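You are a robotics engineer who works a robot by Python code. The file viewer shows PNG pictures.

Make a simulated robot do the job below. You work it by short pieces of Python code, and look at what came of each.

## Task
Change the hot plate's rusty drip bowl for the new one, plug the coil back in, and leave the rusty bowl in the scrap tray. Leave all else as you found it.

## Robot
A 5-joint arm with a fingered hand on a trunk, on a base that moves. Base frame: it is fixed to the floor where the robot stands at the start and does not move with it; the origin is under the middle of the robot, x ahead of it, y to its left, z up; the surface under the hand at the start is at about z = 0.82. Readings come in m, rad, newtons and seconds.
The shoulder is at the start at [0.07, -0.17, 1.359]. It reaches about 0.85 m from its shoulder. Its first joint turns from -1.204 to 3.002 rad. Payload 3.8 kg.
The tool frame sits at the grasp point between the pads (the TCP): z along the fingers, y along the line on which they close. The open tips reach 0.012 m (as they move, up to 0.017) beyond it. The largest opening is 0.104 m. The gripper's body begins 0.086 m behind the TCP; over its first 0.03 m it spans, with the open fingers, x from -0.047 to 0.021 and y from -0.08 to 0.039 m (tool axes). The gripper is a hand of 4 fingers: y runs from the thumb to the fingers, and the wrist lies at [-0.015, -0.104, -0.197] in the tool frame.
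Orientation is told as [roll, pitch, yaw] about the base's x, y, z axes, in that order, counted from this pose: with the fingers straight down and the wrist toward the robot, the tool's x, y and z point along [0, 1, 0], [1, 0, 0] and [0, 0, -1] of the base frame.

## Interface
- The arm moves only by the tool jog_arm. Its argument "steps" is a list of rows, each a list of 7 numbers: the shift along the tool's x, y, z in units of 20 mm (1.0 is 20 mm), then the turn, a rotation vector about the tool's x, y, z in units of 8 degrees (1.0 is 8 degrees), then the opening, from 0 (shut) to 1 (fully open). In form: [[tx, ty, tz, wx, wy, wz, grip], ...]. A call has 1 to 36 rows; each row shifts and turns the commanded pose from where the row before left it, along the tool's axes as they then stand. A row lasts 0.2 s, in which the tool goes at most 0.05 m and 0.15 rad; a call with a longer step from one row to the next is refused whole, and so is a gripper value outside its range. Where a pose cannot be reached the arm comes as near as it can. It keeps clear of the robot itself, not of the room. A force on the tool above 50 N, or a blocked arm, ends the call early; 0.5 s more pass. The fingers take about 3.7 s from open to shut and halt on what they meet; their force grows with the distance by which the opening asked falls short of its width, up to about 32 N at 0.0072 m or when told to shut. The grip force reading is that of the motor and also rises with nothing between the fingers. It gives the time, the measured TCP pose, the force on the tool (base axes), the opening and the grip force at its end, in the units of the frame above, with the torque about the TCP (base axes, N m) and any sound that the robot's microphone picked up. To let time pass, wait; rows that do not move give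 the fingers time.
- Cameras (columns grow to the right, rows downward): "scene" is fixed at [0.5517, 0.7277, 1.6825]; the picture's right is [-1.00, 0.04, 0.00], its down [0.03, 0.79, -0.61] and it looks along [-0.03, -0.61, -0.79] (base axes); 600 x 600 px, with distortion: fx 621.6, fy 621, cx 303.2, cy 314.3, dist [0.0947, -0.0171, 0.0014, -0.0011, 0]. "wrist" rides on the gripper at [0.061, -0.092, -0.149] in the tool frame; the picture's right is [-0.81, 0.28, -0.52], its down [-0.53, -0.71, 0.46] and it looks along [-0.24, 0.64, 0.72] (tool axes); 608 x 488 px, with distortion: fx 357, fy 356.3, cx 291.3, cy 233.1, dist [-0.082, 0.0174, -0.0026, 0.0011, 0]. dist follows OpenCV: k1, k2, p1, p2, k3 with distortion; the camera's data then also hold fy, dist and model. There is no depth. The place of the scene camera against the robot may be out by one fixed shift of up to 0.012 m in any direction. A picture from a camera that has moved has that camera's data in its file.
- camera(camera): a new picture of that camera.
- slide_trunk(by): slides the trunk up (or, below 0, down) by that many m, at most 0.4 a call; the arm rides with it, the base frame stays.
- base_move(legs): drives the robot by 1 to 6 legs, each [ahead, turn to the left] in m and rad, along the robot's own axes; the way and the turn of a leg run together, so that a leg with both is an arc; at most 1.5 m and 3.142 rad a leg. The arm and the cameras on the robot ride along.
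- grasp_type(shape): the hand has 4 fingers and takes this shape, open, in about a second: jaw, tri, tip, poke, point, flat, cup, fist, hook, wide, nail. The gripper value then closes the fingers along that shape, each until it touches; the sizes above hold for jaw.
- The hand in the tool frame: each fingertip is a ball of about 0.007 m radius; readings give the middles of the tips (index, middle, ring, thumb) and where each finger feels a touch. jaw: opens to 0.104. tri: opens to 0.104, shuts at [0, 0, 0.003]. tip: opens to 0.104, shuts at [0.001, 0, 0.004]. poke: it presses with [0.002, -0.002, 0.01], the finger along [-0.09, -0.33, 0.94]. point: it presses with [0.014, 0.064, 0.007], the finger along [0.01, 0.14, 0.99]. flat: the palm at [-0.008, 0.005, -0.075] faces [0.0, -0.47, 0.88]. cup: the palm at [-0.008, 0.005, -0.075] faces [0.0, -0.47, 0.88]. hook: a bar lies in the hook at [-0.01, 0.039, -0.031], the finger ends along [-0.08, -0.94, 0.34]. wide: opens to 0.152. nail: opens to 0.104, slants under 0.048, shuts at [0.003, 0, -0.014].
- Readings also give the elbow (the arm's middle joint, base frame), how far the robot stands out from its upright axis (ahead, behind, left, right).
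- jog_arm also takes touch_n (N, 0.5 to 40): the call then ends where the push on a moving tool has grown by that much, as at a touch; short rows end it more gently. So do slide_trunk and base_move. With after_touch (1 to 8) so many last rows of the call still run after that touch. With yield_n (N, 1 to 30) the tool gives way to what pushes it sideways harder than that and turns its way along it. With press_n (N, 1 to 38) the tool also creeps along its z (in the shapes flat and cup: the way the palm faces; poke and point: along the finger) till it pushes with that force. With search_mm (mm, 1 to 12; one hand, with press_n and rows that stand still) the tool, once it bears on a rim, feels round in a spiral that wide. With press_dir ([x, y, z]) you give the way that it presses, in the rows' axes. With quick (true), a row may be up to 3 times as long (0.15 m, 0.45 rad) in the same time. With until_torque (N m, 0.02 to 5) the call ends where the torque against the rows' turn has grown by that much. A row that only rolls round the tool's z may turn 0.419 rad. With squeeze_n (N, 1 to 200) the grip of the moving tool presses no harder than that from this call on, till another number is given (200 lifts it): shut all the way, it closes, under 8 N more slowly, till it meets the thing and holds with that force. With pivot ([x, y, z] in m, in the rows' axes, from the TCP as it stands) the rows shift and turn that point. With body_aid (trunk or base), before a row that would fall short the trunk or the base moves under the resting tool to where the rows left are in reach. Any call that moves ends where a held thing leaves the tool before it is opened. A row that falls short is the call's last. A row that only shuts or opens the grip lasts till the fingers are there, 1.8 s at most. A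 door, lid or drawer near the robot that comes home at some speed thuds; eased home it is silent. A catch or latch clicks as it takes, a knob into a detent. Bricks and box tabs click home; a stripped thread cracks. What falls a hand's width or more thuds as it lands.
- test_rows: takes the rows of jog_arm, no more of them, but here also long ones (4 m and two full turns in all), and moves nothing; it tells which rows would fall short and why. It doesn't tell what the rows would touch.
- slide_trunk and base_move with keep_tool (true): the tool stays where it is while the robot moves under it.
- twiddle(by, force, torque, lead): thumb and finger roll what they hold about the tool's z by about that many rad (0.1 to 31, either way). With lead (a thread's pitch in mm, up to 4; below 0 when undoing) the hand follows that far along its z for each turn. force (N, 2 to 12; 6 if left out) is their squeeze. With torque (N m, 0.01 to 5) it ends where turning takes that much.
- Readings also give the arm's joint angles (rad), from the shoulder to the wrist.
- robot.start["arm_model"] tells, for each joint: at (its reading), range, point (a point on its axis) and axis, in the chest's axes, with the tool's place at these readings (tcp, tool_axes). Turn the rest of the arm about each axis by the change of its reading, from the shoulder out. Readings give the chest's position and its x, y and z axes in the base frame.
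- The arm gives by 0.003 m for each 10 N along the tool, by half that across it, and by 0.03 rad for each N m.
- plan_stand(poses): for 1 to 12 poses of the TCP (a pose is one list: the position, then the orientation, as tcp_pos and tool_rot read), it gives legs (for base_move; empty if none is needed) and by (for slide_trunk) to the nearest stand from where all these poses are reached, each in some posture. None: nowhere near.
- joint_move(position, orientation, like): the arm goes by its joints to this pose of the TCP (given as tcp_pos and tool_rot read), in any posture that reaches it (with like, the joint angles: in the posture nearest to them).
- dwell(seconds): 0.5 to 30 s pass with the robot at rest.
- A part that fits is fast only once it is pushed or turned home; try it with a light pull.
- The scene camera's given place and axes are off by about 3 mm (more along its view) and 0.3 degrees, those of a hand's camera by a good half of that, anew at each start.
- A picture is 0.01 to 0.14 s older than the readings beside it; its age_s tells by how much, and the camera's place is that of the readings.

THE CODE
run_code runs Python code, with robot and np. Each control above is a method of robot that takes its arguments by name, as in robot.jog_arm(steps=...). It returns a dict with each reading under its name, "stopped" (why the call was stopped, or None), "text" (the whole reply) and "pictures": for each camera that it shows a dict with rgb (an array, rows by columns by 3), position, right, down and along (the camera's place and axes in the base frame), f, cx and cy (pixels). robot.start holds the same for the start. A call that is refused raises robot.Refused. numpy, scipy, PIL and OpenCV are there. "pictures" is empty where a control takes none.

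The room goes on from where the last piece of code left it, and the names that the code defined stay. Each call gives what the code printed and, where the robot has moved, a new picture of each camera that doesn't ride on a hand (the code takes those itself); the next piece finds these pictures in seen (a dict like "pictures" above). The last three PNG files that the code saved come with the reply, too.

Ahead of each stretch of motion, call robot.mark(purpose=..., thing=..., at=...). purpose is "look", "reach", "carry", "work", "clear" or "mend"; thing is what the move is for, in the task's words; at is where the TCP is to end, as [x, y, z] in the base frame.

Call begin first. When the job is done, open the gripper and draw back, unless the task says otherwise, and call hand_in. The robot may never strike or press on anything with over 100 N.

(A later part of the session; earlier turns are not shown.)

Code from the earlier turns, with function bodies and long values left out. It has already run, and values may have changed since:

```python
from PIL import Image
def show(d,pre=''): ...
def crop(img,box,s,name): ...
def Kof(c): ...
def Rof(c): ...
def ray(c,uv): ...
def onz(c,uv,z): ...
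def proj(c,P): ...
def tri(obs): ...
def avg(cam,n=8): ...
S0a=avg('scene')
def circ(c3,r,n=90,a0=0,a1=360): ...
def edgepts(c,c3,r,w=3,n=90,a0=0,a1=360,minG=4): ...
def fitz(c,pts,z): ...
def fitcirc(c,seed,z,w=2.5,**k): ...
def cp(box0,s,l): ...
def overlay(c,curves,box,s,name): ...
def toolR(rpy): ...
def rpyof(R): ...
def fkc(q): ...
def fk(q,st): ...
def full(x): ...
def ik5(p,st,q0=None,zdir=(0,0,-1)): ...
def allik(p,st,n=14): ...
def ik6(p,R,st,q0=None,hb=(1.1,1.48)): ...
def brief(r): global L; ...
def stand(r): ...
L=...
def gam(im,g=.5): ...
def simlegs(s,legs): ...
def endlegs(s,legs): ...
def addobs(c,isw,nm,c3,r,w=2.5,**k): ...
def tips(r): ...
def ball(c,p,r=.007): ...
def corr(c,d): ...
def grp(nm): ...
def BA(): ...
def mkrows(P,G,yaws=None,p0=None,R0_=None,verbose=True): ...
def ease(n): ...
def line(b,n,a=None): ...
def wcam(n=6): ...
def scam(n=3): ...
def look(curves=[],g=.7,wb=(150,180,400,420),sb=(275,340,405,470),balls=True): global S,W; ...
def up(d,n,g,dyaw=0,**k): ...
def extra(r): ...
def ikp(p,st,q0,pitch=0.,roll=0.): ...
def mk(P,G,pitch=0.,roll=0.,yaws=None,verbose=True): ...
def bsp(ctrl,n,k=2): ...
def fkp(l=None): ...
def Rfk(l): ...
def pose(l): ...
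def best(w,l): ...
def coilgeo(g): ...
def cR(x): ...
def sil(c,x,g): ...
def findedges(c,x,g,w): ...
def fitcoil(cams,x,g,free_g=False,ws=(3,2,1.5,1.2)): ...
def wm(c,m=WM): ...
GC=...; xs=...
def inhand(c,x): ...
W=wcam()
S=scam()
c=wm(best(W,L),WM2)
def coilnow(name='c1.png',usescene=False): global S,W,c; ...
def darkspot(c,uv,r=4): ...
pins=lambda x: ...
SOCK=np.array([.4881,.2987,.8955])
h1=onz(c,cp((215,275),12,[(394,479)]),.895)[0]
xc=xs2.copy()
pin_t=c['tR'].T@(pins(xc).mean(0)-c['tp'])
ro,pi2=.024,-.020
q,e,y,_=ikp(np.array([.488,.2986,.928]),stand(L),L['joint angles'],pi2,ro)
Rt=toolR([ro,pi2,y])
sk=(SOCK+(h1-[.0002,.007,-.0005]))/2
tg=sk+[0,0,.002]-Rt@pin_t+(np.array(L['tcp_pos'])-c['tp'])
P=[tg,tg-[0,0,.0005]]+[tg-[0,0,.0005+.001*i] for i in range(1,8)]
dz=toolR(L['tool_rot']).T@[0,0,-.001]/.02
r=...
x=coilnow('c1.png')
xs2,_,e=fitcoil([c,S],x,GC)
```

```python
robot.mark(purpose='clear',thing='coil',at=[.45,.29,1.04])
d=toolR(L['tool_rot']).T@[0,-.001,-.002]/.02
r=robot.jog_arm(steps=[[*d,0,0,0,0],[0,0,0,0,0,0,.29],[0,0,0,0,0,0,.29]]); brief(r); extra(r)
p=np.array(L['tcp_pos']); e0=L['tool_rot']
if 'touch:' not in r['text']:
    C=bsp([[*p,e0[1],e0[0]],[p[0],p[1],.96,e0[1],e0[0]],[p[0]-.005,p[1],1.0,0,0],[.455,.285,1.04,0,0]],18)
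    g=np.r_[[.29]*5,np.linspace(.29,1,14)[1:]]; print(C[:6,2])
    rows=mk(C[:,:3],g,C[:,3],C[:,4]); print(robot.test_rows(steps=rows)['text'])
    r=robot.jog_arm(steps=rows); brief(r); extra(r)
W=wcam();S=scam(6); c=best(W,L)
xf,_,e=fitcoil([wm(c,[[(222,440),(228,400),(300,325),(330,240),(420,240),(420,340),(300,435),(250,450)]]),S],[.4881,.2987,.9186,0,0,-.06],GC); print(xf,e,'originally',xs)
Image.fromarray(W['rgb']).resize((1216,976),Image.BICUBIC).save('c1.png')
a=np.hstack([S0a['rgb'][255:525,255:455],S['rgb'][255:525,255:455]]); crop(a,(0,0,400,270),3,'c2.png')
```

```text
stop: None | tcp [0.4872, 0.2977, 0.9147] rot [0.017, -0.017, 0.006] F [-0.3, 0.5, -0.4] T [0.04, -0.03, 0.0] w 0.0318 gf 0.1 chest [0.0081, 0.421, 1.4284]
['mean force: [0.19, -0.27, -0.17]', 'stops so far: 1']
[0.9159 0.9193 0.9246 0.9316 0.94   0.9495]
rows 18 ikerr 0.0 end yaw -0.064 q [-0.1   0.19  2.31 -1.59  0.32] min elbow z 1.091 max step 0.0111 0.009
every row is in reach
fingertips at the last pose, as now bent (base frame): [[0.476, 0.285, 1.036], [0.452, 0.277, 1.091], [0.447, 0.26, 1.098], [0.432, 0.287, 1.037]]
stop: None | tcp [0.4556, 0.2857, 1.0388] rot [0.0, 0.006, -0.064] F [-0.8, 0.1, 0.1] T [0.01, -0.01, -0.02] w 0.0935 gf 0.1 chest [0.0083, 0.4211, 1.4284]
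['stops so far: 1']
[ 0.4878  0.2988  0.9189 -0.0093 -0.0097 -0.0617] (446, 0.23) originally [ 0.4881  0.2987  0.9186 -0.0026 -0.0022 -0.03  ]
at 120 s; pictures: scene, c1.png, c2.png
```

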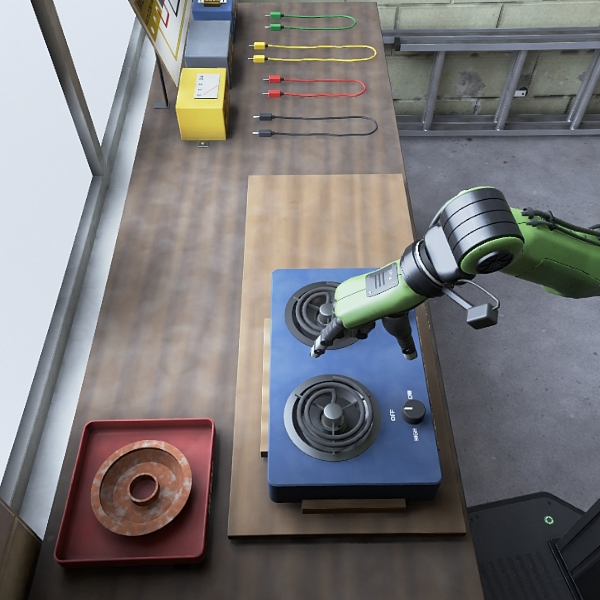

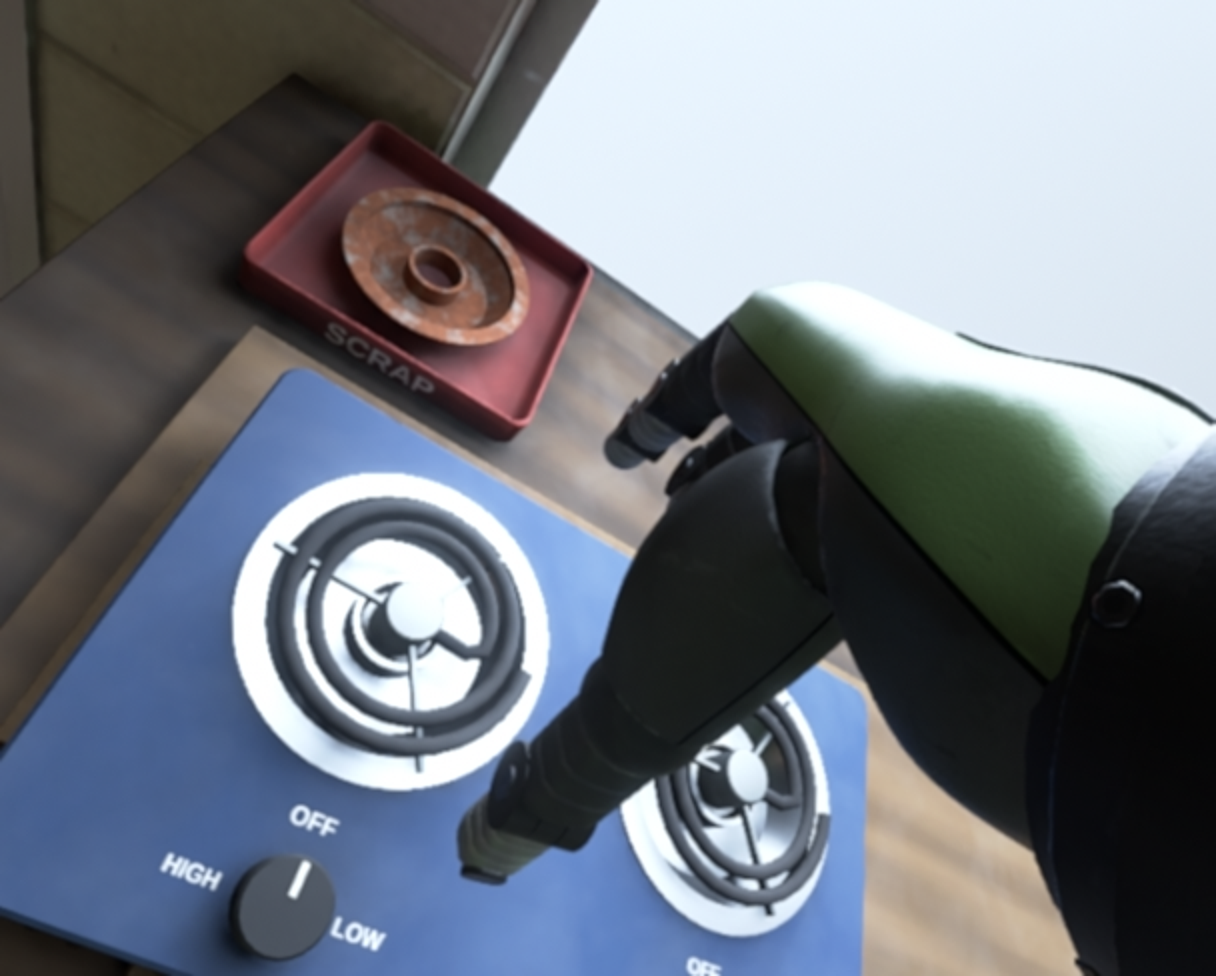

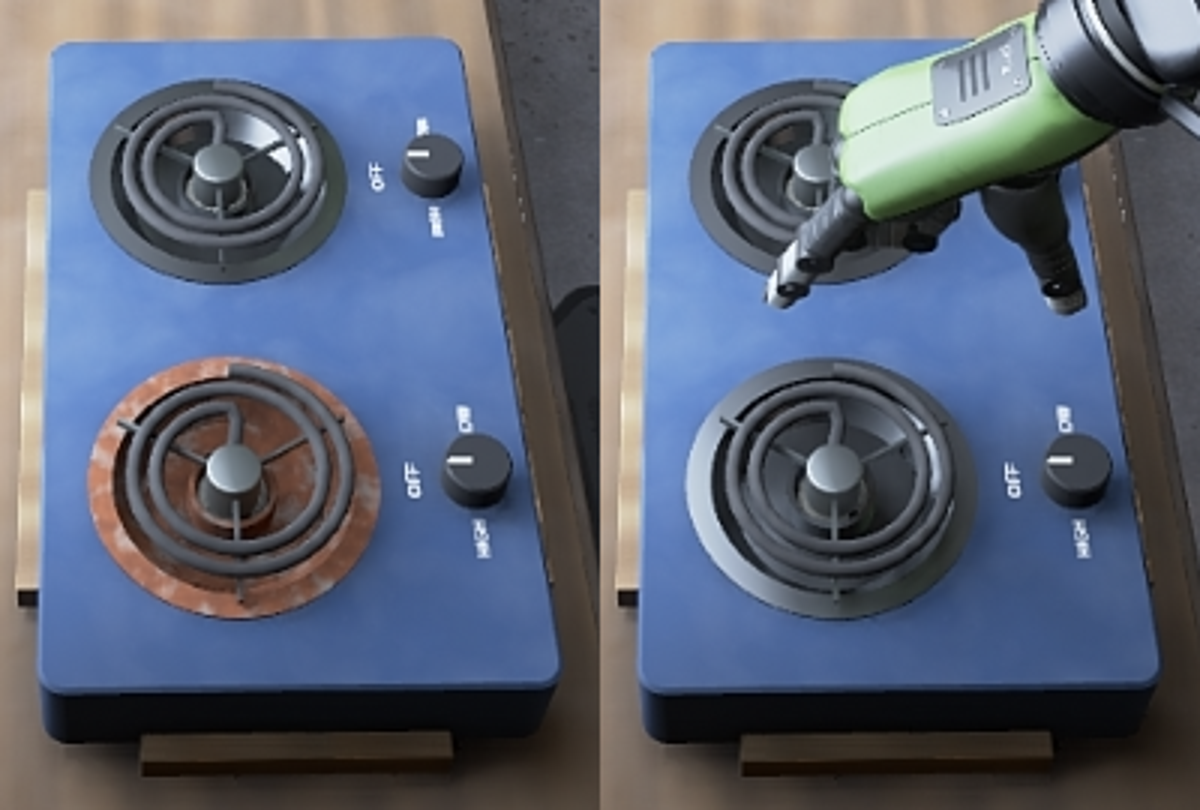

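Request:
hand_in()

```text
Handed in.
```

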